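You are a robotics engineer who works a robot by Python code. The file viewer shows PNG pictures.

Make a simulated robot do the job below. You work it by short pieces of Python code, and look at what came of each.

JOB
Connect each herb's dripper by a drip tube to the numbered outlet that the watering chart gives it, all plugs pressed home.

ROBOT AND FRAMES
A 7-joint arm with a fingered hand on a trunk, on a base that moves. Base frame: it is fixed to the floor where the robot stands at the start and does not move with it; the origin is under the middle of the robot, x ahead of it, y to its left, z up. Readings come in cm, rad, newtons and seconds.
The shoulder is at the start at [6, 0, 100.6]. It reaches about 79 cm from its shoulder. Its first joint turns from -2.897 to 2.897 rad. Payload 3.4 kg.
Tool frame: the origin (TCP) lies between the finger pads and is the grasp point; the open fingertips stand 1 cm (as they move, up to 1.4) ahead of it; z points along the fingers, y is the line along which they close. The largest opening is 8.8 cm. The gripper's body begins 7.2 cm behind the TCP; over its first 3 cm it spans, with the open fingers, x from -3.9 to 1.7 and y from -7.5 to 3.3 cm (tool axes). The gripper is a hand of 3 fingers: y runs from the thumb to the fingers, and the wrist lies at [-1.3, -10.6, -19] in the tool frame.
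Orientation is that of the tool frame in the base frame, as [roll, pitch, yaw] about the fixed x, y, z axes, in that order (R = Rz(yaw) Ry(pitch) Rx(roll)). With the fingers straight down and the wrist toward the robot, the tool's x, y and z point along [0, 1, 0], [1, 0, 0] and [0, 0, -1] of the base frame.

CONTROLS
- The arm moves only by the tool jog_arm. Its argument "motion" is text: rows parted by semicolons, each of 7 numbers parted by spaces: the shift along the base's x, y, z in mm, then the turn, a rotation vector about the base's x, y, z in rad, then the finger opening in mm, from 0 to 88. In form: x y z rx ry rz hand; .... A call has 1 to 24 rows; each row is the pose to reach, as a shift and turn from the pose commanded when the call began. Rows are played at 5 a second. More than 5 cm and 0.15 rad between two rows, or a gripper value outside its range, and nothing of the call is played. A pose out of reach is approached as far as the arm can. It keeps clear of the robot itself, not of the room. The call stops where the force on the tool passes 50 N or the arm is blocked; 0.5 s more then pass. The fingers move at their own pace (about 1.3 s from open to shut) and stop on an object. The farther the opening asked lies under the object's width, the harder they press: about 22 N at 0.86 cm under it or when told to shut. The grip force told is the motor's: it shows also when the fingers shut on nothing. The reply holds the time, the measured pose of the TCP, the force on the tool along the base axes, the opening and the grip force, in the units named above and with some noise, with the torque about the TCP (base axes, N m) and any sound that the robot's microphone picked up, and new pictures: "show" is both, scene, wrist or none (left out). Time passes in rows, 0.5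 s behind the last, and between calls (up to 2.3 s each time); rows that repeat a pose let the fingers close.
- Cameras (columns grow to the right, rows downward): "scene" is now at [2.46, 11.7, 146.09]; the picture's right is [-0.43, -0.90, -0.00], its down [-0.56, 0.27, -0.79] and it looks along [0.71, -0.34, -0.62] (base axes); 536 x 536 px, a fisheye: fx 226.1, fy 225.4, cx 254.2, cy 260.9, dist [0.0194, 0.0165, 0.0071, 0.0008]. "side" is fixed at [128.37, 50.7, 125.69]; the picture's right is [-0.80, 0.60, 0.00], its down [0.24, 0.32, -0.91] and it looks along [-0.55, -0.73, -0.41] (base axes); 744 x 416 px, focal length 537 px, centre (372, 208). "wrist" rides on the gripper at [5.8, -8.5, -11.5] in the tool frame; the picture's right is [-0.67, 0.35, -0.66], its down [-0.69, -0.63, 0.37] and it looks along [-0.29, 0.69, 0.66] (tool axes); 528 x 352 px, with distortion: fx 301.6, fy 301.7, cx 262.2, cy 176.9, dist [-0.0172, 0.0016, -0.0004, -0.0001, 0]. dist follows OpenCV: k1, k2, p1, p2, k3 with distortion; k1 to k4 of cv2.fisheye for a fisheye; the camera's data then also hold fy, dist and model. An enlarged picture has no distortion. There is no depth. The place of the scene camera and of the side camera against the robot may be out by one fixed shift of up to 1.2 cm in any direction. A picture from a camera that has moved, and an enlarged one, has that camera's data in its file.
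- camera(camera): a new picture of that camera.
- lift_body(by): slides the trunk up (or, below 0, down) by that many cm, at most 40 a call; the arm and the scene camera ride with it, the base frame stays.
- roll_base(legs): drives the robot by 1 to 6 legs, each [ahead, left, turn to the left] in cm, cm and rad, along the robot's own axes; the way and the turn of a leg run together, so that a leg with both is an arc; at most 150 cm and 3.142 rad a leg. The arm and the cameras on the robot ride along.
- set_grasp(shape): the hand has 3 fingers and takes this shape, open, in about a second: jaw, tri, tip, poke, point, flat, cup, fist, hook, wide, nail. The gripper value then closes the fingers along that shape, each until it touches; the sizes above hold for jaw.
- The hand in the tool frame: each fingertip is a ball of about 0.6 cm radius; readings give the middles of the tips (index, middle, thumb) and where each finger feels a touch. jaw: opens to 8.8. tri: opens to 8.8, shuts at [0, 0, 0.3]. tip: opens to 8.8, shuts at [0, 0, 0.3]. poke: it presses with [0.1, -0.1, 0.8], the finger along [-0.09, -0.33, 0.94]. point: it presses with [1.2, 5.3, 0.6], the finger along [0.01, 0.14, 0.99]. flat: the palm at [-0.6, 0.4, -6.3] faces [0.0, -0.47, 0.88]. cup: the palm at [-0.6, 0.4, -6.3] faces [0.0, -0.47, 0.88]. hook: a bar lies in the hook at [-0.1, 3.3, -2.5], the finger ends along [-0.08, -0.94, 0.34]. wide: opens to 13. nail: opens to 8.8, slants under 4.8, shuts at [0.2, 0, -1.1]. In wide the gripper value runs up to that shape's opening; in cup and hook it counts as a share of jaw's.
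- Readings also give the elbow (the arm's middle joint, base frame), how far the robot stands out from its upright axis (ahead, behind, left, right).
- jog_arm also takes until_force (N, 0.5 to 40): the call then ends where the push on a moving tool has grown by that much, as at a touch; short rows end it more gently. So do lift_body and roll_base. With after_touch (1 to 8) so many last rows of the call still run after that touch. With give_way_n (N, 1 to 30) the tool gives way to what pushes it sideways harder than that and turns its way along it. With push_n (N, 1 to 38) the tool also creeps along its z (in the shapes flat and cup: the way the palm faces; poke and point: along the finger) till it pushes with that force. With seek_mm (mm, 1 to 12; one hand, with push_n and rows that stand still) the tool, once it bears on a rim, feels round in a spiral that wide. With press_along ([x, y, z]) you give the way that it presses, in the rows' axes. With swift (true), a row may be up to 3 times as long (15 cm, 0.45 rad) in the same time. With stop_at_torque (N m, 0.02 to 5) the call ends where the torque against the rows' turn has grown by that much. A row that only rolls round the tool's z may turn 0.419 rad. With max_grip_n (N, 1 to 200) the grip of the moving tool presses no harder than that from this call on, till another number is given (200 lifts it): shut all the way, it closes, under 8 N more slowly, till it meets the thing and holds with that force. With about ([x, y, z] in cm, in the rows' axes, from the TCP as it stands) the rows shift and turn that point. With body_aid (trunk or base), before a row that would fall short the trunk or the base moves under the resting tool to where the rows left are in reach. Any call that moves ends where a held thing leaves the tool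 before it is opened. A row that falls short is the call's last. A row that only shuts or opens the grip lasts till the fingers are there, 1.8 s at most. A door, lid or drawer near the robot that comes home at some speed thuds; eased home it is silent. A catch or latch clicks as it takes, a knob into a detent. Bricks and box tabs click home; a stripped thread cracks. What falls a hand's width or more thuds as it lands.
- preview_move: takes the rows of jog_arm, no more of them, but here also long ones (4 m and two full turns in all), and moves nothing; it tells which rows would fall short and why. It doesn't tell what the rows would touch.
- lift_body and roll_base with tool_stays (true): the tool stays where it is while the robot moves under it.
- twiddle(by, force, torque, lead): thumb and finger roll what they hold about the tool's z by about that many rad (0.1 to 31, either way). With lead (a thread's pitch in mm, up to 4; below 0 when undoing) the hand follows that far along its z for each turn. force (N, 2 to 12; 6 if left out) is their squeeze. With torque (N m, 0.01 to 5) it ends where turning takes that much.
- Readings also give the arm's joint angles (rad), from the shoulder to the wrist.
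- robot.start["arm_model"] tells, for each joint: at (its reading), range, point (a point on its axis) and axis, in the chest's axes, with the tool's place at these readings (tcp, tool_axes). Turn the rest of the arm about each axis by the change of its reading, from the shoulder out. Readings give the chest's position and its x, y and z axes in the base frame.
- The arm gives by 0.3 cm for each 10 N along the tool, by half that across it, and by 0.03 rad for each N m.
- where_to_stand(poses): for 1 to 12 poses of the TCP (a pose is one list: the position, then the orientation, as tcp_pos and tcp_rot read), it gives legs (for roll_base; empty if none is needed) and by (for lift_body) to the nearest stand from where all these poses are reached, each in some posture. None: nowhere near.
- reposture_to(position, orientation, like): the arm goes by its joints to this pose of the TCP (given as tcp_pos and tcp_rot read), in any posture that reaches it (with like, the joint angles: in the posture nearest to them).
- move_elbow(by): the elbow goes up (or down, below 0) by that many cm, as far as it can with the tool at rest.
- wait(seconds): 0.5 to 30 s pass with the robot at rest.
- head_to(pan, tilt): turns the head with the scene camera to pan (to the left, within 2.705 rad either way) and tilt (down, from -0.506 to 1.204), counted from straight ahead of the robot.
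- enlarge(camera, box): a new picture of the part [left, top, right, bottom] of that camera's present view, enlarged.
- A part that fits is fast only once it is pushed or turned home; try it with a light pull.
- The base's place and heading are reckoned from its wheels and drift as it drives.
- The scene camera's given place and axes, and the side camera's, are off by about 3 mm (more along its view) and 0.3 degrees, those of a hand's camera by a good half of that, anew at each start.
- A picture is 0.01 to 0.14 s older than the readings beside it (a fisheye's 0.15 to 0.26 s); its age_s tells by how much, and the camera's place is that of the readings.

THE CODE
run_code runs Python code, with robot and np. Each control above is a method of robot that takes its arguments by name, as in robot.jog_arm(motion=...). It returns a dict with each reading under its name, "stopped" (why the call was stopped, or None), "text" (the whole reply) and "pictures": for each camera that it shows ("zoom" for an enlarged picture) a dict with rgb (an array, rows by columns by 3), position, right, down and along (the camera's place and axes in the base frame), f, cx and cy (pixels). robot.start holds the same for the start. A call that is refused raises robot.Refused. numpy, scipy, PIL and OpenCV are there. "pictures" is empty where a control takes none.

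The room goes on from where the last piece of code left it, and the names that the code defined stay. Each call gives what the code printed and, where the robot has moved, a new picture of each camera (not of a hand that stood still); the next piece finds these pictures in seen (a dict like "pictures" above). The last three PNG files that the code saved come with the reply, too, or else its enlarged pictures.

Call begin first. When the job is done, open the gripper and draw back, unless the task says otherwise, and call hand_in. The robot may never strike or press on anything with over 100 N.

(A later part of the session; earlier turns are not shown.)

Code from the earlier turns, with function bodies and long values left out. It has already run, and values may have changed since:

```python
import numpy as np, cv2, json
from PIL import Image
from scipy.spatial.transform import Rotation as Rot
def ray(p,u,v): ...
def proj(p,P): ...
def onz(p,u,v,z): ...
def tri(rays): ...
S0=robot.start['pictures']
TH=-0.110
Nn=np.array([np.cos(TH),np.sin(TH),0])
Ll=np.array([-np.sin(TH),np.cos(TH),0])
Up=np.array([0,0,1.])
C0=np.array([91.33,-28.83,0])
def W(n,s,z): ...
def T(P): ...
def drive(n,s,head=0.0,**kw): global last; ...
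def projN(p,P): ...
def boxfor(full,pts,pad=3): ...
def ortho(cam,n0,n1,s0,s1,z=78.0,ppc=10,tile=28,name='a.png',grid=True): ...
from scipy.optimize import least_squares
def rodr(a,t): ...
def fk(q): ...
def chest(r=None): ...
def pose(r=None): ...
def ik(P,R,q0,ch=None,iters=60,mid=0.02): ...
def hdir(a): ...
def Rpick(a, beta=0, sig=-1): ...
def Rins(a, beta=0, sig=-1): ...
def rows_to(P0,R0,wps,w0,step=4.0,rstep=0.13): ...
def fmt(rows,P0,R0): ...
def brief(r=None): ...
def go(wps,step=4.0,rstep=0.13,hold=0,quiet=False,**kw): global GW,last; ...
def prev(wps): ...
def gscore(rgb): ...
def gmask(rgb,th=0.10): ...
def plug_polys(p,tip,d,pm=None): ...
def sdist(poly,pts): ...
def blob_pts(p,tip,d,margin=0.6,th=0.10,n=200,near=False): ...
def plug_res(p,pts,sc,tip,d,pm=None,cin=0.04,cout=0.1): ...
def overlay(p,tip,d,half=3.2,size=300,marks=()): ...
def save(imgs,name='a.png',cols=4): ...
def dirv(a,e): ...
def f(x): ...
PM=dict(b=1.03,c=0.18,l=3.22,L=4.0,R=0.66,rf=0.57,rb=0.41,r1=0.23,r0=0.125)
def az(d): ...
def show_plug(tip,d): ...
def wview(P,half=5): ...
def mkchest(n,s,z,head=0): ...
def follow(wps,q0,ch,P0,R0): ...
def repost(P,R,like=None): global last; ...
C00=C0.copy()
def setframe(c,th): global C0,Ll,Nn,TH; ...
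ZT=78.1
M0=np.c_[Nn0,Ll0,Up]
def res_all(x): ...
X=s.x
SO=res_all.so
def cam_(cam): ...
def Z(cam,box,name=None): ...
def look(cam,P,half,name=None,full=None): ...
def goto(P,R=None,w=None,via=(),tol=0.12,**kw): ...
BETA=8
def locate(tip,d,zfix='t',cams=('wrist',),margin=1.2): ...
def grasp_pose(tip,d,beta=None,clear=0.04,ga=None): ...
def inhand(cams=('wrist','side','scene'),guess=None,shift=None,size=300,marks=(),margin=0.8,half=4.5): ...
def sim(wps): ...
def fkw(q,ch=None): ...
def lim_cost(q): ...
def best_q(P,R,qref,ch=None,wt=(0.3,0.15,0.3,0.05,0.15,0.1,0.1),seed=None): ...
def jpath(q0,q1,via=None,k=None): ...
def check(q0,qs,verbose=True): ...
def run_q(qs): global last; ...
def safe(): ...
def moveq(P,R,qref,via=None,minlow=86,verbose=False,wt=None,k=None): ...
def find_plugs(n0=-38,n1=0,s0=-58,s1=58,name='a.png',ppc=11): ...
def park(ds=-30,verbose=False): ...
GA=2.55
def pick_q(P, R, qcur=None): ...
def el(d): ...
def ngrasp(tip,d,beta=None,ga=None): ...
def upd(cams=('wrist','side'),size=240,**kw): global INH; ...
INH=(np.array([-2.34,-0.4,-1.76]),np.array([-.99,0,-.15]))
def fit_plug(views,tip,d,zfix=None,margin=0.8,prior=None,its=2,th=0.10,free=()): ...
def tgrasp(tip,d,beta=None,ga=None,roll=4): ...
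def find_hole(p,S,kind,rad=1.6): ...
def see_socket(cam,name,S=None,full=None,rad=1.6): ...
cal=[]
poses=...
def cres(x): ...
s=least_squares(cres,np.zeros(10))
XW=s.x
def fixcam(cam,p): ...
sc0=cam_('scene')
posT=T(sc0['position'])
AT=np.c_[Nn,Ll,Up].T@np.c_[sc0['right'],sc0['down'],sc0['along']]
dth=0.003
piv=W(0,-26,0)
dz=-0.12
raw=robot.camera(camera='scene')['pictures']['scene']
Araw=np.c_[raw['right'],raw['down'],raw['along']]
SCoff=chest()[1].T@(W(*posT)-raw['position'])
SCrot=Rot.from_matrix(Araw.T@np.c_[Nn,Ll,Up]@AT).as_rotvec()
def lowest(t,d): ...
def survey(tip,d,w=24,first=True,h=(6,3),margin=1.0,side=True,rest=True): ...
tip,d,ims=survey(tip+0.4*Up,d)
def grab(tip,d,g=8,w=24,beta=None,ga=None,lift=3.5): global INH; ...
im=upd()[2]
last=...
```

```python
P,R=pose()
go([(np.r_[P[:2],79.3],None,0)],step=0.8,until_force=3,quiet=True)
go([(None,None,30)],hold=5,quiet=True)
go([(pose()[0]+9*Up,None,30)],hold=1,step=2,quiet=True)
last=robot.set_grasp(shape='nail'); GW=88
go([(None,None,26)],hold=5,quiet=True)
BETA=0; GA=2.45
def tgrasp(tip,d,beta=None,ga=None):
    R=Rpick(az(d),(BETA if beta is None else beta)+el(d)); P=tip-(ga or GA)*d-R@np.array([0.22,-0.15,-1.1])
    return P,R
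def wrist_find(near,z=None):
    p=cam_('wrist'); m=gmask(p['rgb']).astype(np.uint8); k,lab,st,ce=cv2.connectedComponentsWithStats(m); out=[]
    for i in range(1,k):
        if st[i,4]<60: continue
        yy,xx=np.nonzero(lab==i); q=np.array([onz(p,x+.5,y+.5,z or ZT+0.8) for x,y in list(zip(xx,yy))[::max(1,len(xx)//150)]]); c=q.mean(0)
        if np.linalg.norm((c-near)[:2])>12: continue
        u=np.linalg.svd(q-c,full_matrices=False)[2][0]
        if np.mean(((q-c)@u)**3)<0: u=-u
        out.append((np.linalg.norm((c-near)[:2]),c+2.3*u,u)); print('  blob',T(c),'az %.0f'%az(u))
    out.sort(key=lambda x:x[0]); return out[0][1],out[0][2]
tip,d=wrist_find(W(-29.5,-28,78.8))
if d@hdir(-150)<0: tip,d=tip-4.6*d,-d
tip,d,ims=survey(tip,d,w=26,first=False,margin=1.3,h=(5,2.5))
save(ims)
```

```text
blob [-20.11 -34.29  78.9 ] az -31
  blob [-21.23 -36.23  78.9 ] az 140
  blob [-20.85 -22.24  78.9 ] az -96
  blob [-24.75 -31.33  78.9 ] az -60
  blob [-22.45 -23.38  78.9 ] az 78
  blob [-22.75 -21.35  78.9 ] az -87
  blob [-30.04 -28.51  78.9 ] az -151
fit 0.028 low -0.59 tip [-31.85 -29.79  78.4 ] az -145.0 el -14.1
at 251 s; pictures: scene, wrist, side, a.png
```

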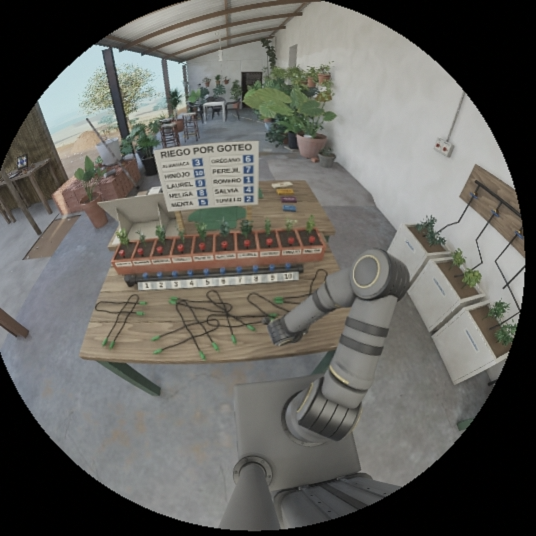

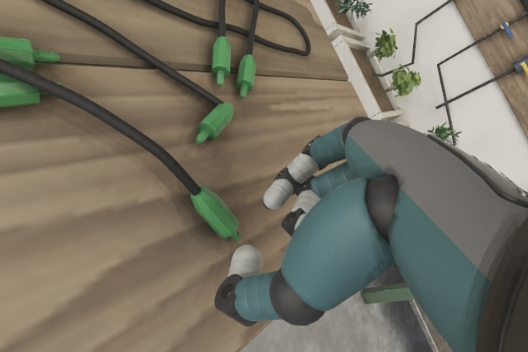

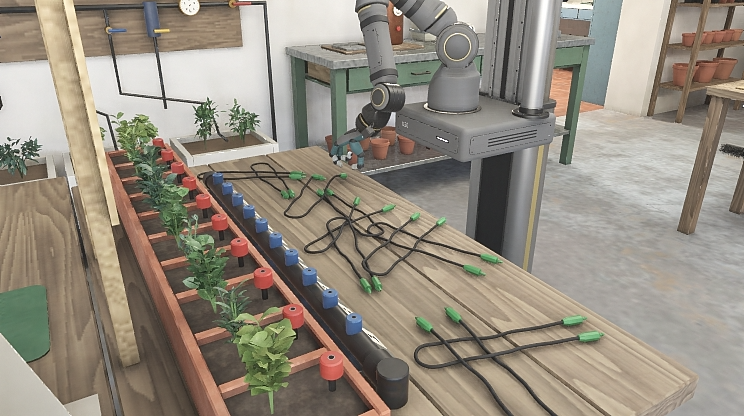

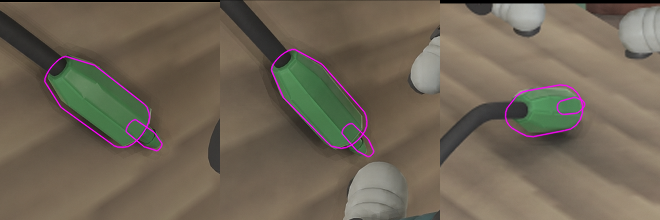

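```python
def grab(tip,d,g=7,g2=20,w=26,beta=None,ga=None,lift=3.5):
    global INH
    P,R=tgrasp(tip,d,beta,ga)
    goto(P+1.5*Up,R,w); safe()
    go([(P-0.1*Up,R,w)],step=0.3,until_force=3,quiet=True); print('down',T(pose()[0])-T(P),last['wrist_force'],last.get('touch'))
    go([(None,None,0)],hold=6,max_grip_n=g,quiet=True)
    P,R=pose(); INH=(R.T@(tip-P),R.T@d); print('w',last['width'],last['fingertips'],'expected',INH)
    if last['width']<0.25: raise RuntimeError('empty grip')
    if lift: go([(P+lift*Up,None,0)],step=0.8,hold=1,max_grip_n=g2); safe()
grab(tip,d)
ims=upd()[2]
for Pn,Rn in [(W(-22,-20,88),Rpick(-160,-45)),(W(-12,-12,93),Rins(0,10)),(W(-4,-12,92),Rins(0,10))]:
    go([(Pn,Rn,0)],step=2,rstep=0.1,hold=2); safe()
    ims+=upd(margin=1.2)[2]
save(ims,cols=8); b=look('side',pose()[0]-5*Nn,25,'b.png'); c=look('scene',pose()[0]-8*Nn,25,'c.png')
```

```text
t 253.0 stop None T [-29.82 -28.53  79.34] F [0.3, -0.1, -0.5] w 2.71 g 0.1 q [ 0.72  0.81  0.67  2.56  0.74 -1.03 -0.04]
down [ 0.07 -0.2  -0.11] [0.7, 0.2, 0.6] None
w 0.67 [[0.31, 0.7, -1.08], [-0.73, -0.3, -4.96], [0.22, -1.24, -1.26]] expected (array([-2.14, -0.32, -1.21]), array([-1.,  0.,  0.]))
t 258.3 stop None T [-29.48 -28.61  79.83] F [0.4, 0.3, -0.1] w 0.44 g 20.0 q [ 0.74  0.78  0.7   2.56  0.78 -1.   -0.07] touch: [[0.35, 0.39, -1.15], -, [0.34, -0.72, -1.39]] out of reach, approached as far as the arm can: row 4 (row 4: joint 4 at its end (1 is at the shoulder); short by 0.8 cm and 0.0 rad)
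inhand 0.027 tip_tool [-1.82 -0.38 -1.35] d_tool [-0.99 -0.03  0.11] T [-31.41 -29.5   80.7 ] d [-0.79 -0.51 -0.35]
   beta 6.3 w 0.44 g 20.0
t 260.5 stop None T [-22.2  -19.93  88.01] F [0.1, 0.2, 0.2] w 0.45 g 20.2 q [ 0.59  0.85  0.94  2.48  0.83 -1.37  0.45] touch: [[0.3, 0.26, -1.19], -, [0.28, -0.84, -1.35]]
inhand 0.062 tip_tool [-0.85 -0.41 -2.68] d_tool [-0.87  0.18 -0.46] T [-24.68 -20.39  89.3 ] d [-0.82 -0.5  -0.29]
   beta -27.9 w 0.45 g 20.2
t 262.7 stop None T [-11.89 -12.02  93.02] F [0.0, -0.3, 0.6] w 0.43 g 20.1 q [ 0.01  1.16  0.76  1.82  0.87 -1.82  0.84] touch: [[0.25, 0.31, -1.32], -, [0.38, -0.7, -1.28]]
inhand 0.021 tip_tool [-1.94 -0.21 -1.7 ] d_tool [-1.    0.02 -0.  ] T [-13.9  -11.8   91.41] d [-0.18 -0.01 -0.98]
   beta -0.0 w 0.43 g 20.1
t 264.3 stop None T [ -3.96 -11.89  91.96] F [-0.4, -0.5, 0.0] w 0.43 g 19.5 q [-0.04  1.26  0.69  1.47  0.81 -1.63  0.69] touch: [[0.44, 0.1, -1.2], -, [0.41, -0.79, -1.29]]
inhand 0.026 tip_tool [-1.94 -0.29 -1.82] d_tool [-1.   -0.    0.01] T [ -6.1  -11.59  90.38] d [-0.17  0.01 -0.99]
   beta 0.5 w 0.43 g 19.5
at 264 s; pictures: scene, wrist, side, a.png, b.png, c.png
```

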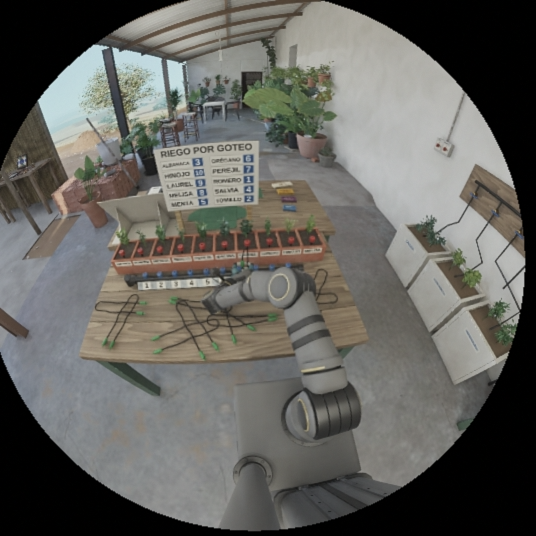

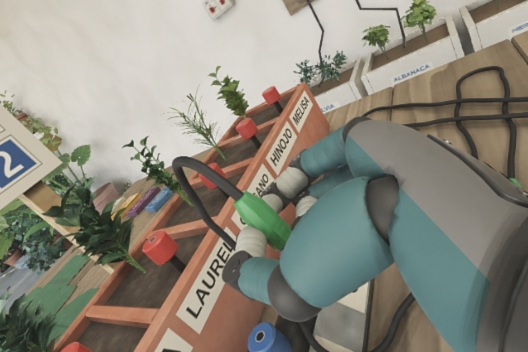

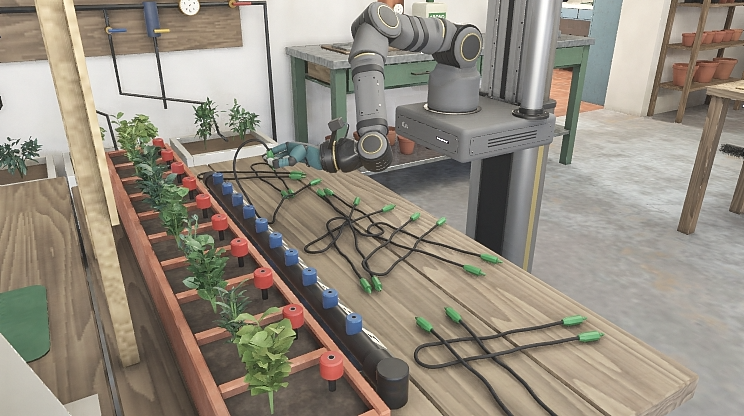

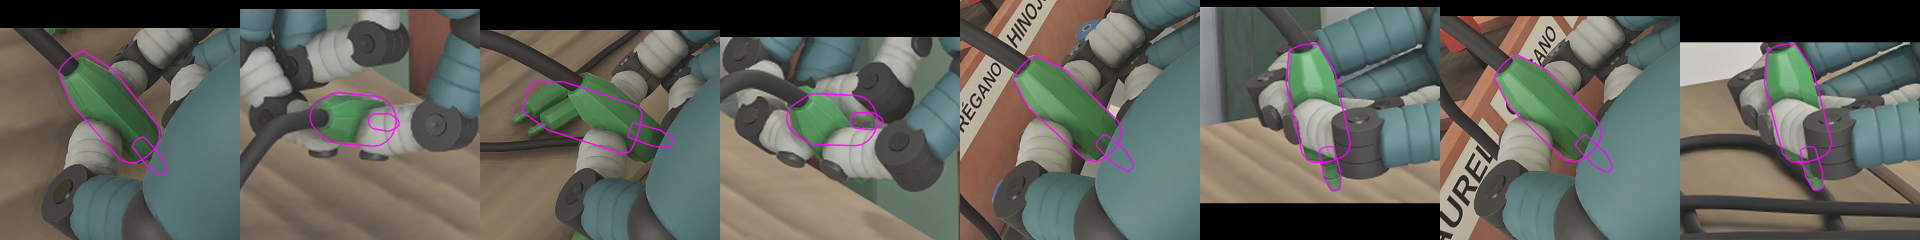

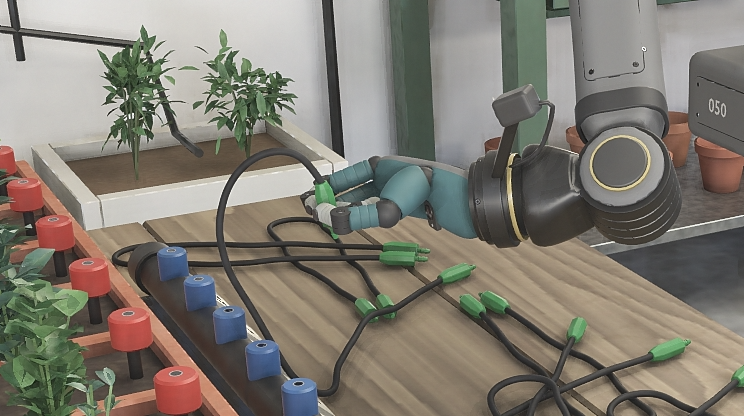

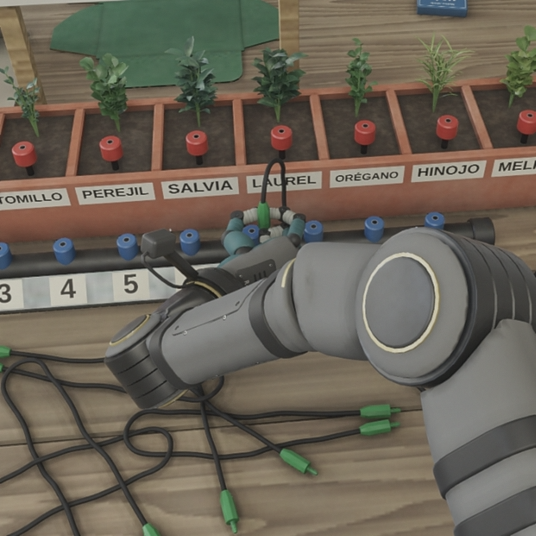

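```python
def anchor(name,cams=('side','scene','wrist')):
    S=W(*SO[name]); sh={}
    for c in cams:
        o=see_socket(c,name,rad=0.9)
        if o:
            oo,dd=ray(o[0],*o[1]); v=S-oo; sh[c]=v-dd*(v@dd)
    print('anchor',{k:np.round(T(C0+v),2).tolist() for k,v in sh.items()}); return sh
def inhand(cams=('wrist','side','scene'),guess=None,shift=None,size=300,marks=(),margin=0.8,half=4.5,free=()):
    P,R=pose(); g=guess or INH; tip,d=P+R@g[0],R@g[1]
    vs=[]
    for c in cams:
        full=cam_(c); u=proj(full,tip-2*d); H,Wd=full['rgb'].shape[:2]
        if not(10<u[0]<Wd-10 and 10<u[1]<H-10): continue
        v=look(c,tip-1.0*d,half if c!='scene' else half+1,full=full)
        if shift and c in shift: v['position']=v['position']+shift[c]
        vs.append(v)
    t,dd,e=fit_plug(vs,tip,d,margin=margin,free=free,prior=lambda t,dd:np.r_[(t-2*dd-(tip-2*d))*0.1,(dd-d)*0.2])
    print('inhand %.3f'%e,fit_plug.used,'tip_tool',R.T@(t-P),'d_tool',R.T@dd,'T',T(t),'d',np.array([dd@Nn,dd@Ll,dd[2]]))
    return t,dd,vs,[overlay(v,t+0*d,dd,size=size,marks=marks,half=3.8) for v in fit_plug.views]
sh=anchor('O8')
S=W(*SO['O8']); R=Rins(0,4); P=S+1.2*Up-R@INH[0]
goto(P,R,0,via=[(P+3*Up-3*Nn,R,0)],step=2.5); safe()
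t,dd,ims=upd(('wrist','side','scene'),shift=sh,marks=[S],size=360,free=('wrist',)); save(ims)
b=look('side',pose()[0]-7*Nn,22,'b.png')
```

```text
anchor {'side': [-0.01, 0.01, -0.01], 'scene': [0.05, 0.02, 0.05]}
t 267.2 stop stopped in row 2: the held thing left the tool; the commanded pose is now the measured one T [  2.13 -17.7   87.24] F [0.3, 0.1, -0.3] w 0.0 g 12.7 q [-0.04  1.48  0.55  1.13  0.66 -1.45  0.77]
Traceback (most recent call last):
  File "code35", line 22, in <module>
    goto(P,R,0,via=[(P+3*Up-3*Nn,R,0)],step=2.5); safe()
                                                  ~~~~^^
  File "code23", line 2, in safe
    if last['stopped']: raise RuntimeError('stopped: '+last['stopped'])
                        ^^^^^^^^^^^^^^^^^^^^^^^^^^^^^^^^^^^^^^^^^^^^^^^
RuntimeError: stopped: stopped in row 2: the held thing left the tool; the commanded pose is now the measured one
at 267 s; pictures: scene, wrist, side, 494_zoom.png, 496_zoom.png, 498_zoom.png
```

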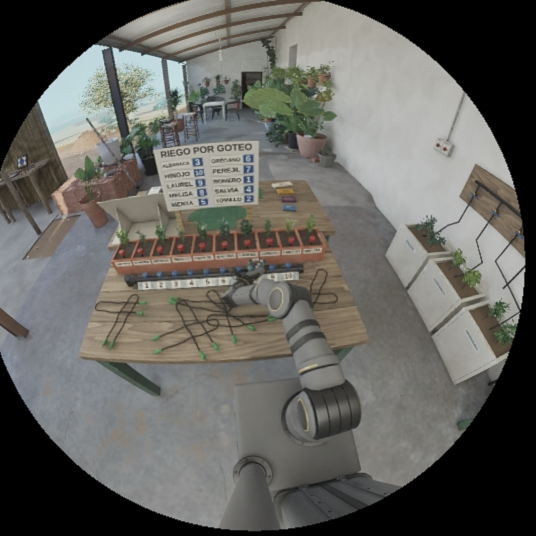

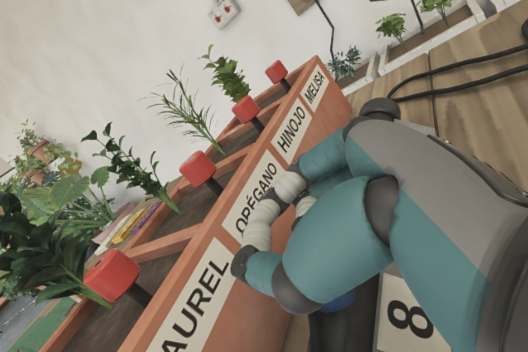

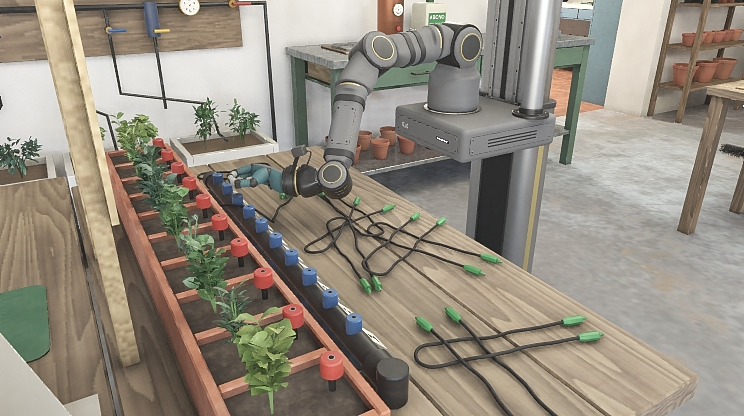

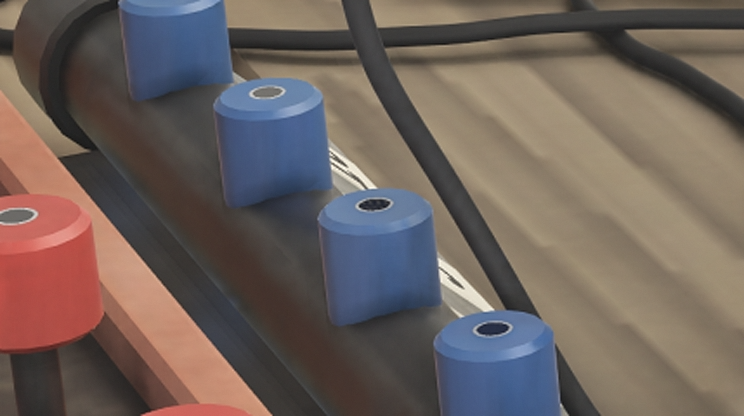

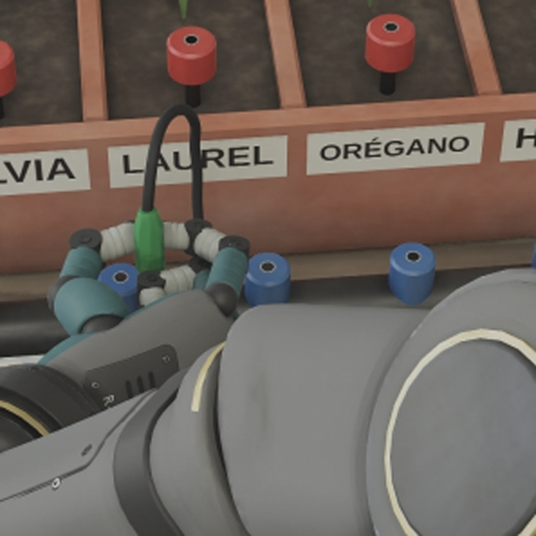

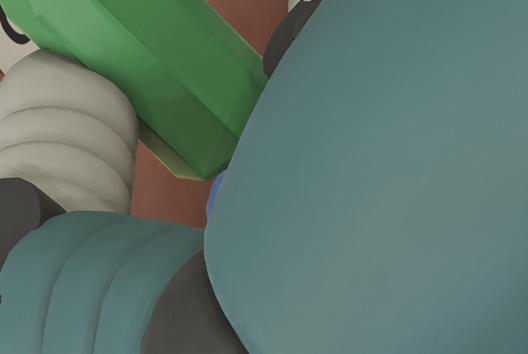

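```python
go([(None,None,26)],hold=4,quiet=True)
go([(pose()[0]+10*Up,None,26)],hold=1)
b=look('side',W(-10,-22,82),22,'b.png')
park()
PL=find_plugs(s0=-58,s1=10)
```

```text
t 271.1 stop None T [  2.33 -17.68  97.22] F [0.1, 1.0, -1.0] w 2.63 g 0.0 q [ 0.04  1.19  0.62  1.35  0.75 -1.46  0.67]
t 276.6 stop None T [-32.11 -55.02 101.16] F [-0.7, 0.2, 0.3] w 2.63 g 0.0 q [ 1.51  0.61  1.24  1.93  1.7  -1.41 -1.83]
0:(-12.2,-23.3,63,A9.9) 1:(-21.5,-28.6,-160,A4.9) 2:(-22.1,-33.4,151,A4.9) 3:(-23.0,-35.1,143,A4.9) 4:(-22.9,-19.8,123,A10.0) 5:(-26.9,-15.0,-130,A4.7) 6:(-31.8,-7.1,-167,A4.4) 7:(-34.0,-1.2,-150,A4.6) 8:(-37.2,3.6,-152,A4.5)
at 277 s; pictures: scene, wrist, side, b.png, a.png
```

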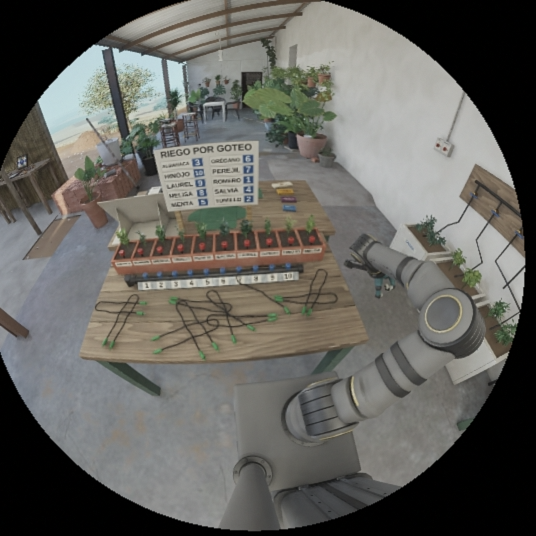

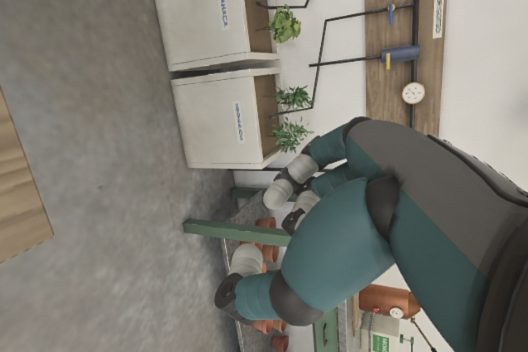

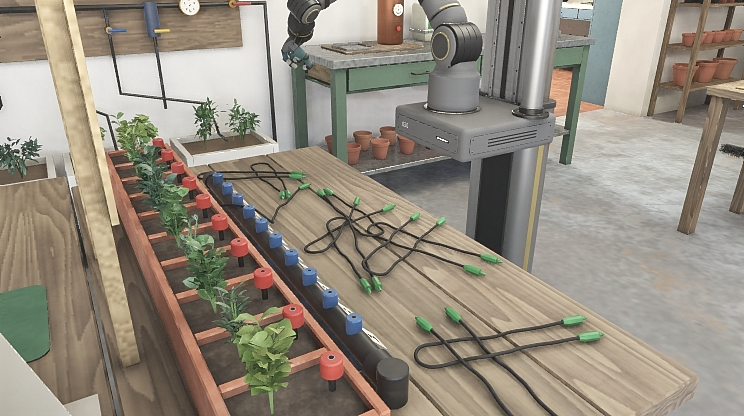

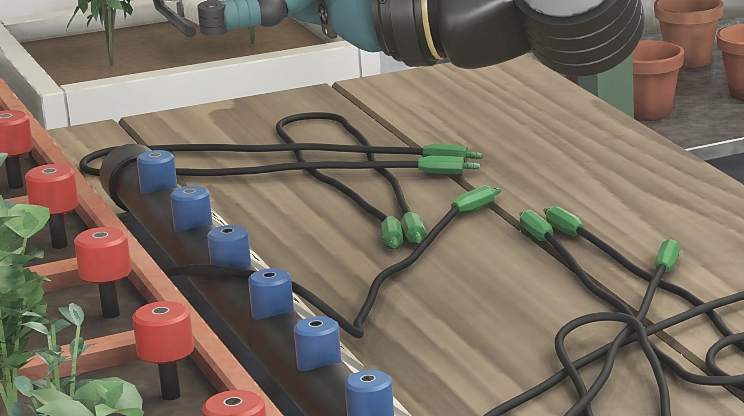

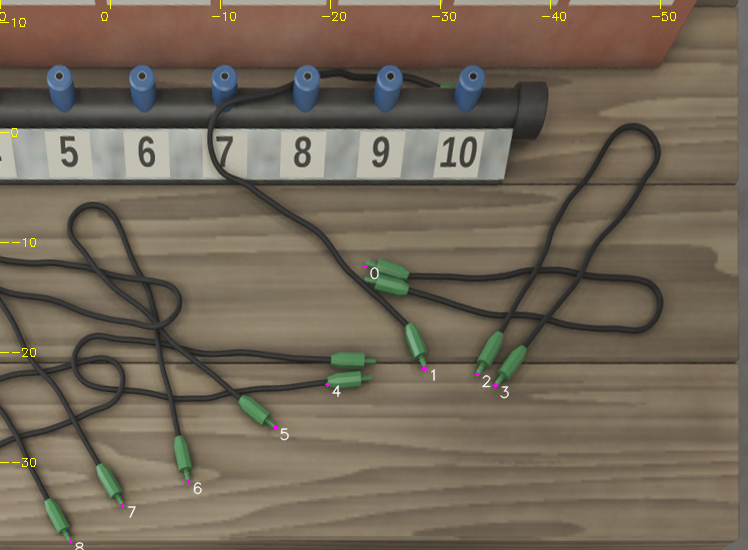

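```python
def tgrasp(tip,d,beta=None,ga=None):
    R=Rpick(az(d),(BETA if beta is None else beta)+el(d)); P=tip-(ga or GA)*d-R@np.array([0.25,-0.15,-0.85])
    return P,R
def grab(tip,d,g=6,g2=20,w=26,beta=None,ga=None,lift=3.2):
    global INH
    P,R=tgrasp(tip,d,beta,ga); flat=P[2]<ZT-0.05
    goto(P+1.2*Up,R,w); safe()
    if flat:
        go([(P-0.6*Up,R,w)],step=0.3,until_force=2.5,quiet=True)
    else: goto(P,R,w,step=0.4,until_force=3)
    print('down',flat,T(pose()[0])-T(P),last['wrist_force'],last.get('touch'))
    go([(None,None,0)],hold=6,max_grip_n=g,quiet=True,**(dict(push_n=3) if flat else {}))
    P,R=pose(); INH=(R.T@(tip-P),R.T@d); print('w',last['width'],last['fingertips'],'expected',INH)
    if last['width']<0.25: raise RuntimeError('empty grip')
    if lift: go([(P+lift*Up,None,0)],step=0.8,hold=1,max_grip_n=g2); safe()
def upd(cams=('wrist','side'),size=240,**kw):
    global INH
    t,dd,vs,ims=inhand(cams,size=size,**kw); P,R=pose(); INH=(R.T@(t-P),R.T@dd)
    print('   beta %.1f'%np.degrees(np.arctan2(INH[1][2],-INH[1][0])),'at pinch',INH[0]+INH[1]*(0.25-INH[0][0])/INH[1][0],'w',last['width'],'g',last['grip_force'],last['fingertips'][0::2])
    return t,dd,ims
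tip,d,ims=survey(*PL[1],w=26,h=(5,2.5))
grab(tip,d)
im=upd()[2]
for i in range(3):
    last=robot.wait(seconds=5); im2=upd()[2]
save(ims+im+im2,cols=7)
b=look('side',pose()[0]+Up,4,'b.png')
```

```text
t 279.5 stop None T [-19.45 -27.84  88.84] F [-0.8, 1.0, -0.3] w 2.63 g 0.1 q [ 0.72  0.86  1.06  1.98  1.6  -1.33 -0.8 ]
fit 0.020 low -0.23 tip [-21.41 -28.52  78.69] az -158.9 el 0.0
t 283.8 stop None T [-19.25 -27.99  79.03] F [-0.5, 0.7, 1.1] w 2.63 g 0.1 q [ 0.59  1.09  0.85  1.92  1.38 -1.25 -0.64]
down True [ 0.01  0.02 -0.23] [1.1, -0.8, 3.1] [[0.4, 1.55, -0.49], None, None]
w 0.78 [[0.32, 0.69, -1.12], [-0.7, -0.36, -4.85], [0.21, -1.25, -1.15]] expected (array([-2.28, -0.04, -1.26]), array([-1.,  0.,  0.]))
t 290.7 stop None T [-19.31 -27.71  80.65] F [0.0, -0.6, -0.3] w 0.52 g 20.3 q [ 0.6   1.04  0.87  1.93  1.43 -1.26 -0.66] touch: [[0.34, 0.46, -1.05], -, [0.25, -0.75, -1.18]]
inhand 0.070 ['wrist', 'side'] tip_tool [-1.25 -0.81 -1.72] d_tool [-0.9  -0.34 -0.27] T [-20.76 -27.41  82.37] d [-0.96  0.    0.27]
   beta -16.4 at pinch [ 0.25 -0.23 -1.27] w 0.52 g 20.3 [[0.26, 0.69, -1.0], [0.16, -1.14, -1.17]]
inhand 0.070 ['wrist', 'side'] tip_tool [-1.25 -0.82 -1.69] d_tool [-0.9  -0.35 -0.26] T [-20.75 -27.42  82.35] d [-0.97  0.01  0.26]
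   beta -16.1 at pinch [ 0.25 -0.23 -1.26] w 0.52 g 20.1 [[0.26, 0.69, -1.0], [0.16, -1.14, -1.17]]
inhand 0.070 ['wrist', 'side'] tip_tool [-1.24 -0.82 -1.69] d_tool [-0.9  -0.35 -0.26] T [-20.73 -27.42  82.34] d [-0.97  0.01  0.26]
   beta -16.1 at pinch [ 0.25 -0.24 -1.26] w 0.52 g 19.5 [[0.26, 0.69, -1.0], [0.16, -1.14, -1.17]]
inhand 0.071 ['wrist', 'side'] tip_tool [-1.18 -0.86 -1.69] d_tool [-0.9  -0.36 -0.25] T [-20.7  -27.36  82.34] d [-0.97  0.01  0.25]
   beta -15.5 at pinch [ 0.25 -0.29 -1.29] w 0.52 g 19.9 [[0.26, 0.69, -1.0], [0.36, -1.11, -1.2]]
at 306 s; pictures: scene, wrist, side, a.png, b.png
```

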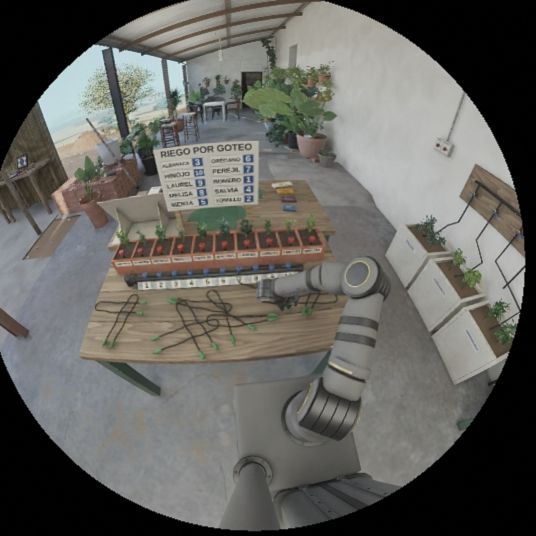

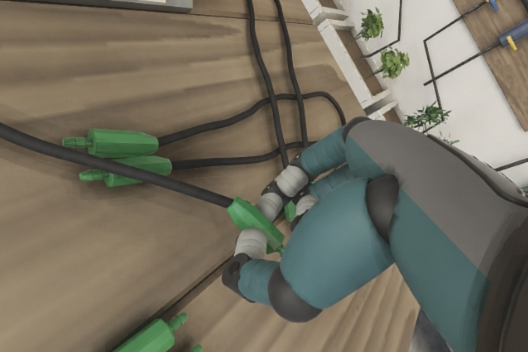

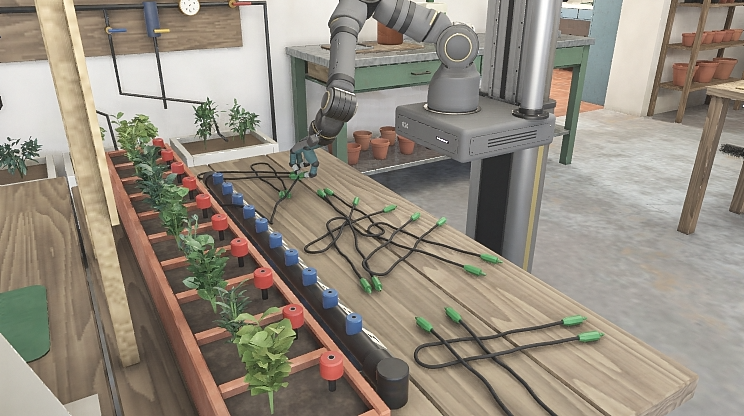

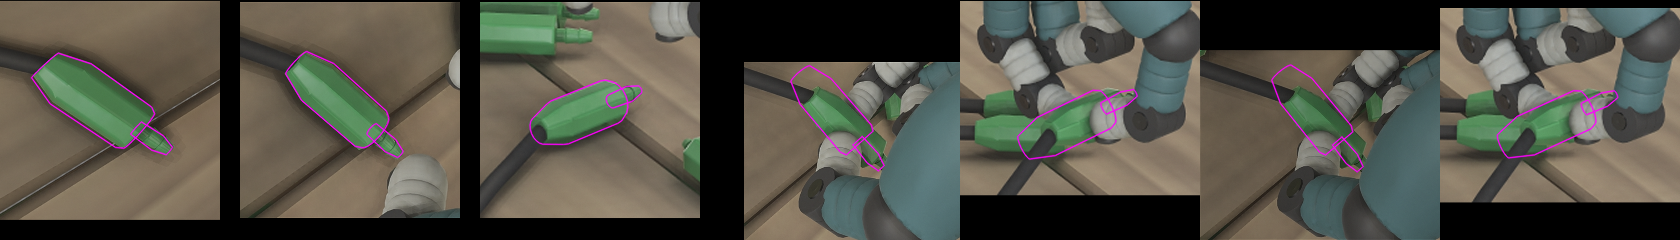

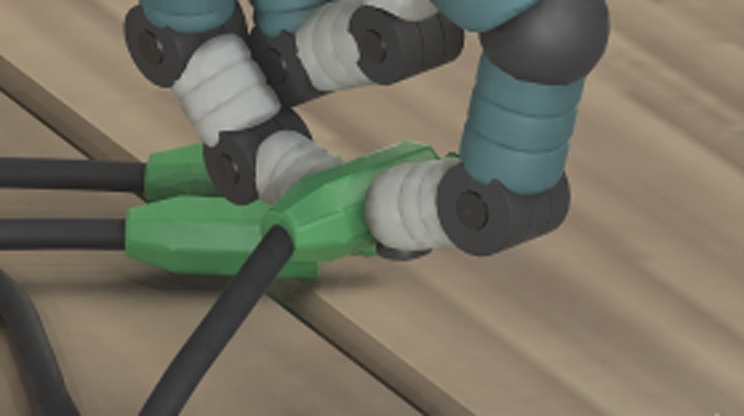

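```python
def blob_pts(p,tip,d,margin=0.6,th=0.10,n=220,near=False):
    m=gmask(p['rgb'],th).astype(np.uint8)
    sc=p['f']/((tip-p['position'])@p['along'])
    cs,_=cv2.findContours(m,cv2.RETR_EXTERNAL,cv2.CHAIN_APPROX_NONE)
    polys=plug_polys(p,tip,d); out=[]
    for c in cs:
        if cv2.contourArea(c)<0.02*sc*sc: continue
        q=c[:,0].astype(float)+0.5; dd=np.minimum(*[sdist(pl,q) for pl in polys])/sc
        if dd.min()<margin*0.3: out.append(q[dd<margin])
    if not out: return np.zeros((0,2)),sc
    pts=np.concatenate(out)
    H,Wd=m.shape; pts=pts[(pts[:,0]>2)&(pts[:,0]<Wd-2)&(pts[:,1]>2)&(pts[:,1]<H-2)]
    return pts[::max(1,len(pts)//n)],sc
INH=(np.array([-2.28,-0.2,-1.26]),np.array([-1.,0,0]))
P,R=pose()
go([(W(-18,-22,95),R,0)],step=2.5,hold=1); safe()
ims=upd(margin=0.6)[2]
go([(W(-16,-16,116),R,0)],step=2.5,hold=2,until_force=5); safe()
ims+=upd(margin=0.6)[2]; save(ims)
b=look('side',W(-8,-18,95),42,'b.png')
```

```text
t 307.6 stop None T [-18.05 -22.07  95.06] F [0.0, 0.6, -0.8] w 0.51 g 19.8 q [ 0.61  0.8   1.17  1.85  1.75 -1.48 -0.88] touch: [[0.25, 0.4, -1.11], -, [0.26, -0.81, -1.24]]
inhand 0.041 ['wrist', 'side'] tip_tool [-0.18 -2.13 -3.35] d_tool [-0.68 -0.39 -0.62] T [-18.96 -20.14  98.41] d [-0.78  0.12  0.62]
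   beta -42.1 at pinch [ 0.25 -1.89 -2.96] w 0.51 g 19.8 [[0.35, 0.66, -1.13], [0.36, -1.11, -1.2]]
t 317.5 stop None T [-16.18 -16.01 115.96] F [-0.1, -0.3, -0.2] w 0.52 g 20.0 q [ 0.29  0.6   1.15  1.22  1.98 -1.86 -1.3 ] touch: [[0.25, 0.31, -1.15], -, [0.3, -0.83, -1.27]]
inhand 0.028 ['wrist', 'side'] tip_tool [-1.89 -0.07 -0.86] d_tool [-1.    0.07  0.06] T [-17.97 -16.62 116.83] d [-0.91 -0.42 -0.05]
   beta 3.3 at pinch [ 0.25 -0.22 -0.98] w 0.52 g 20.0 [[0.35, 0.66, -1.13], [0.36, -1.11, -1.2]]
at 319 s; pictures: scene, wrist, side, a.png, b.png
```

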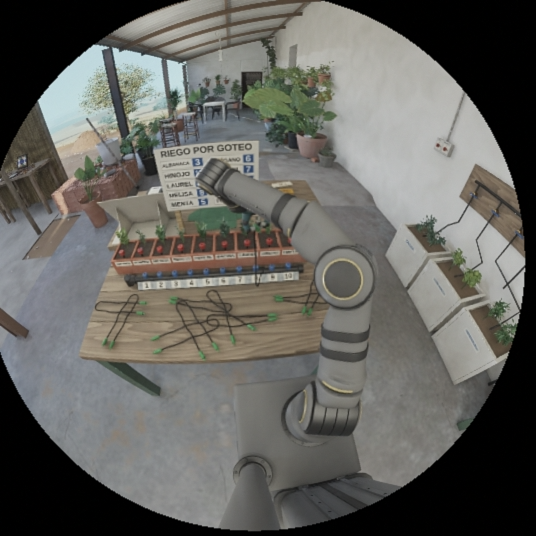

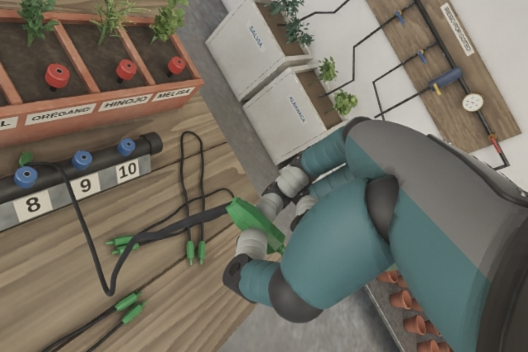

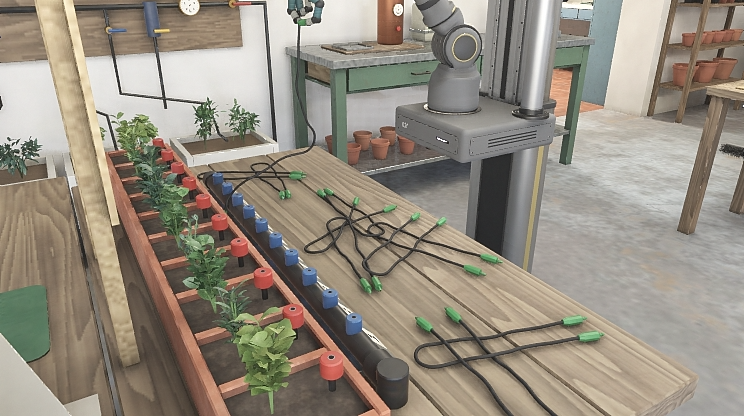

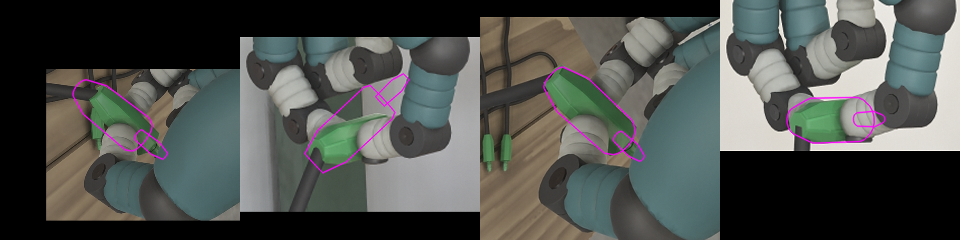

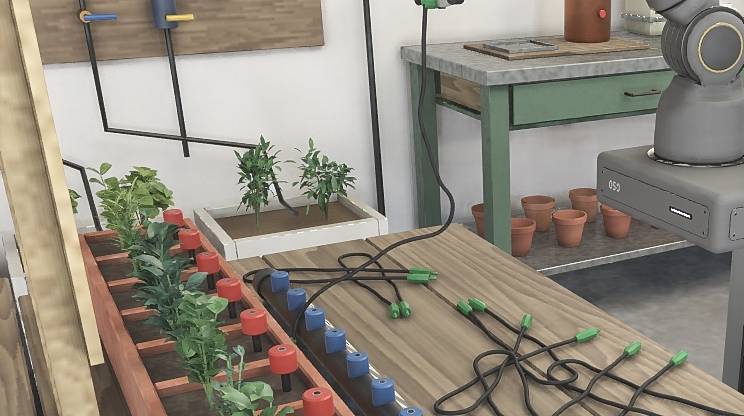

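```python
INH=(np.array([-1.95,-0.2,-0.95]),np.array([-1.,0,0.03]))
P,R=pose()
go([(W(-17,-22,129),R,0)],step=2.5,hold=3,until_force=5); safe()
b=look('side',W(-8,-20,92),32,'b.png')
```

```text
t 325.1 stop None T [-16.88 -22.04 128.93] F [-0.3, 0.9, -0.6] w 0.52 g 19.9 q [ 0.01  0.54  0.74  0.61  2.01 -2.02 -1.83] touch: [[0.32, 0.4, -1.04], -, [0.32, -0.88, -1.15]]
at 325 s; pictures: scene, wrist, side, b.png
```

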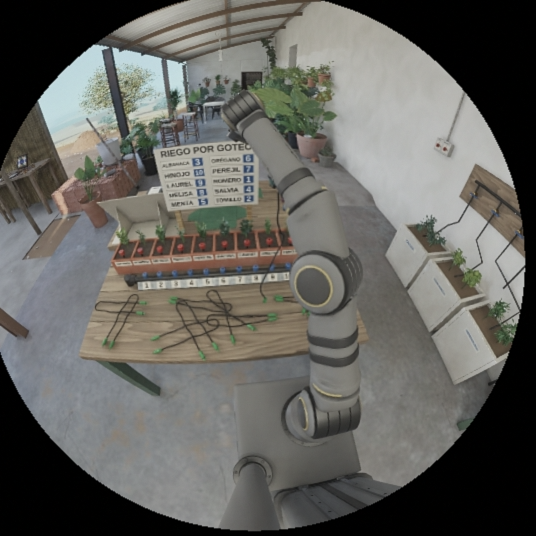

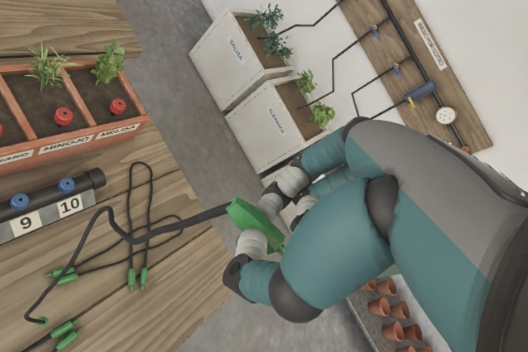

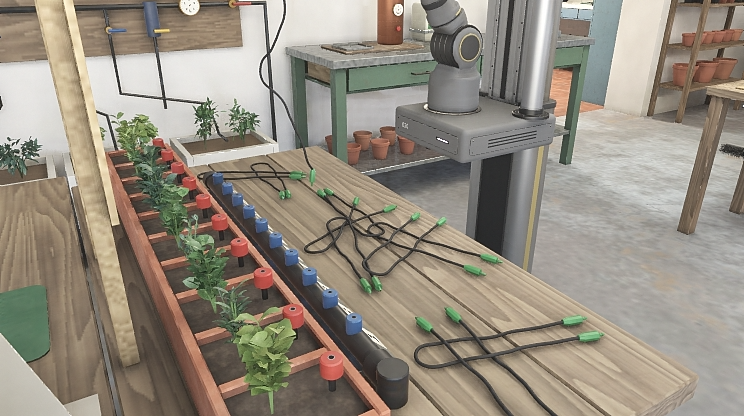

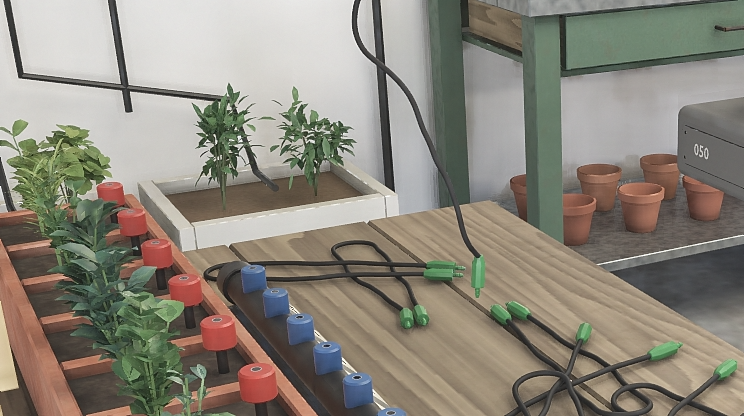

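```python
P,R=pose()
wps=[(W(-29,-39,127),Rpick(-165,-15),0),(W(-27,-37,121),Rpick(-165,-20),0),(W(-20,-30,110),Rpick(-170,-40),0),(W(-13,-23,100),Rpick(-180,-65),0),(W(-6,-18,93),Rins(0,6),0)]
print(prev(wps))
go(wps[:1],step=2,hold=4); safe()
go(wps[1:],step=2,rstep=0.1,hold=2); safe()
def inhand(cams=('wrist','side','scene'),guess=None,shift=None,size=300,marks=(),margin=0.5,half=4.5,free=(),pinch=True):
    P,R=pose(); g=guess or INH; tip,d=P+R@g[0],R@g[1]
    vs=[]
    for c in cams:
        full=cam_(c); u=proj(full,tip-2*d); H,Wd=full['rgb'].shape[:2]
        if not(10<u[0]<Wd-10 and 10<u[1]<H-10): continue
        v=look(c,tip-1.0*d,half if c!='scene' else half+1,full=full)
        if shift and c in shift: v['position']=v['position']+shift[c]
        vs.append(v)
    pc=P+R@np.array([0.25,-0.22,-1.0])
    def pr(t,dd): return np.r_[(t-2*dd-(tip-2*d))*0.15,(dd-d)*0.4,np.cross(pc-t,dd)*(0.35 if pinch else 0)]
    t,dd,e=fit_plug(vs,tip,d,margin=margin,free=free,prior=pr,th=0.13)
    print('inhand %.3f'%e,fit_plug.used,'tip_tool',R.T@(t-P),'d_tool',R.T@dd,'T',T(t),'d',np.array([dd@Nn,dd@Ll,dd[2]]))
    return t,dd,vs,[overlay(v,t+0*d,dd,size=size,marks=marks,half=3.8) for v in fit_plug.views]
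sh=anchor('O8',('side','scene'))
t,dd,ims=upd(('wrist','side','scene'),shift=sh,size=330); save(ims)
b=look('side',pose()[0]-7*Nn,25,'b.png')
```

```text
every row is in reach
fingertips at the last pose, as now bent (base frame): [[82.5, -47.9, 93.4], [78.7, -46.6, 92.8], [82.6, -46.1, 93.4]]
t 329.9 stop None T [-29.02 -38.97 126.97] F [0.0, -0.5, -1.3] w 0.52 g 20.3 q [ 0.56 -0.37  0.23  1.7   2.81 -1.24 -2.06] touch: [[0.26, 0.36, -1.03], -, [0.31, -0.83, -1.17]]
t 336.3 stop None T [ -6.03 -17.98  93.09] F [-0.1, 0.1, -0.7] w 0.52 g 20.4 q [ 0.02  1.1   0.56  1.72  0.82 -1.61  0.91] touch: [[0.26, 0.39, -1.15], -, [0.22, -0.8, -1.2]]
anchor {'side': [-0.01, 0.01, -0.01]}
inhand 0.035 ['wrist', 'side', 'scene'] tip_tool [-1.95 -0.01 -1.43] d_tool [-1.    0.06 -0.08] T [ -7.65 -17.96  91.3 ] d [-0.18 -0.06 -0.98]
   beta -4.5 at pinch [ 0.25 -0.15 -1.25] w 0.52 g 20.4 [[0.37, 0.58, -1.13], [0.13, -1.12, -1.17]]
at 336 s; pictures: scene, wrist, side, a.png, b.png
```

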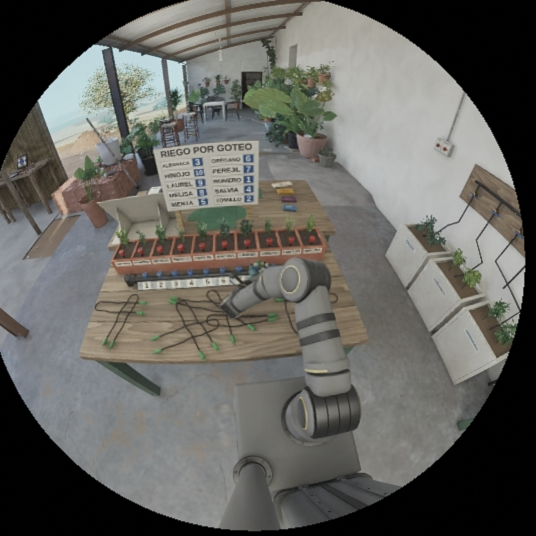

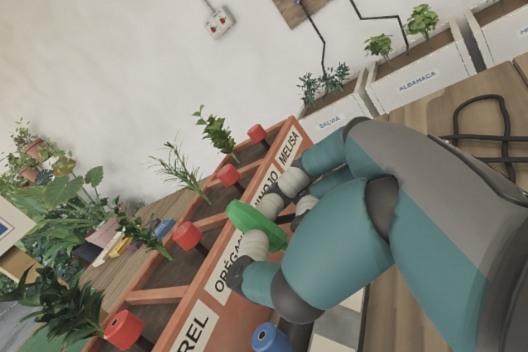

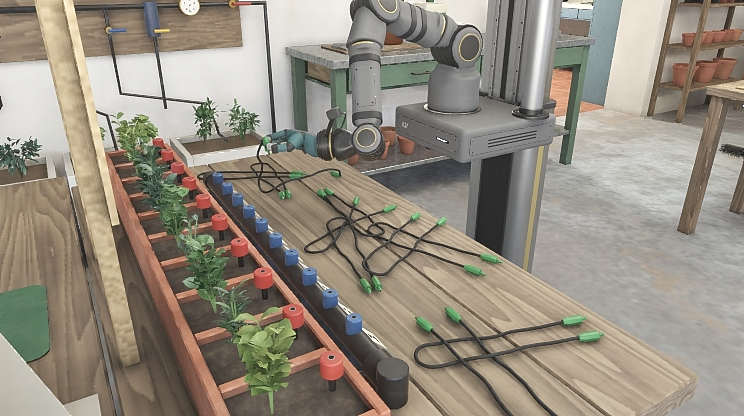

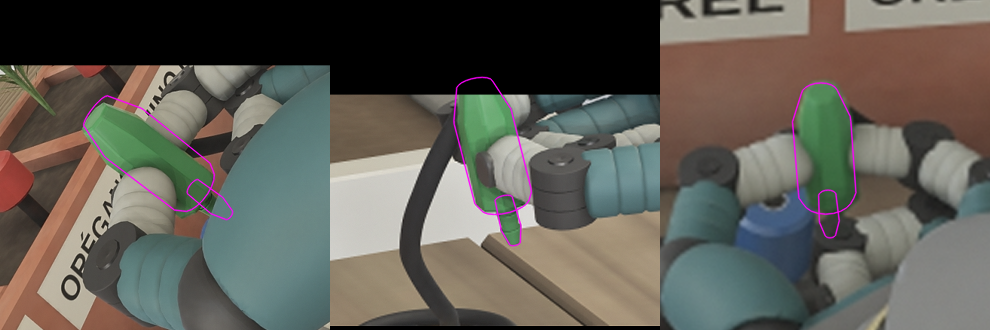

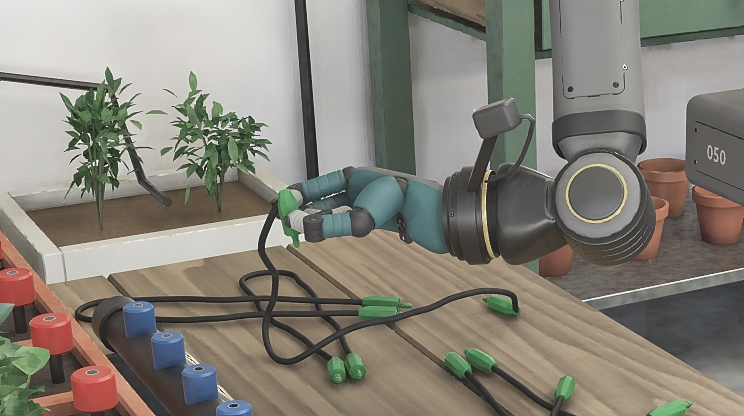

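```python
sh['scene']=W(0.05,0.02,0.05)-C0
S=W(*SO['O8']); R=Rins(0,3); P=S+1.0*Up-R@INH[0]
goto(P,R,0,via=[(P+3*Up-1*Nn,R,0)],step=2,until_force=4); safe()
t,dd,ims=upd(('wrist','side','scene'),shift=sh,marks=[S],size=360,free=('wrist',),pinch=False); save(ims)
print('tip-hole',T(t)-T(S))
b=look('side',pose()[0]-7*Nn,22,'b.png')
```

```text
t 340.9 stop None T [  1.47 -17.39  87.28] F [0.0, -0.7, -0.3] w 0.52 g 20.1 q [-0.1   1.45  0.47  1.15  0.73 -1.45  0.83] touch: [[0.29, 0.39, -1.08], -, [0.15, -0.83, -1.27]]
inhand 0.027 ['wrist', 'side', 'scene'] tip_tool [-1.98  0.12 -1.4 ] d_tool [-0.99  0.07 -0.08] T [ -0.04 -17.51  85.38] d [-0.13 -0.07 -0.99]
   beta -4.4 at pinch [ 0.25 -0.04 -1.23] w 0.52 g 20.1 [[0.37, 0.58, -1.13], [0.13, -1.12, -1.17]]
tip-hole [-0.04 -0.08  1.03]
at 342 s; pictures: scene, wrist, side, a.png, b.png
```

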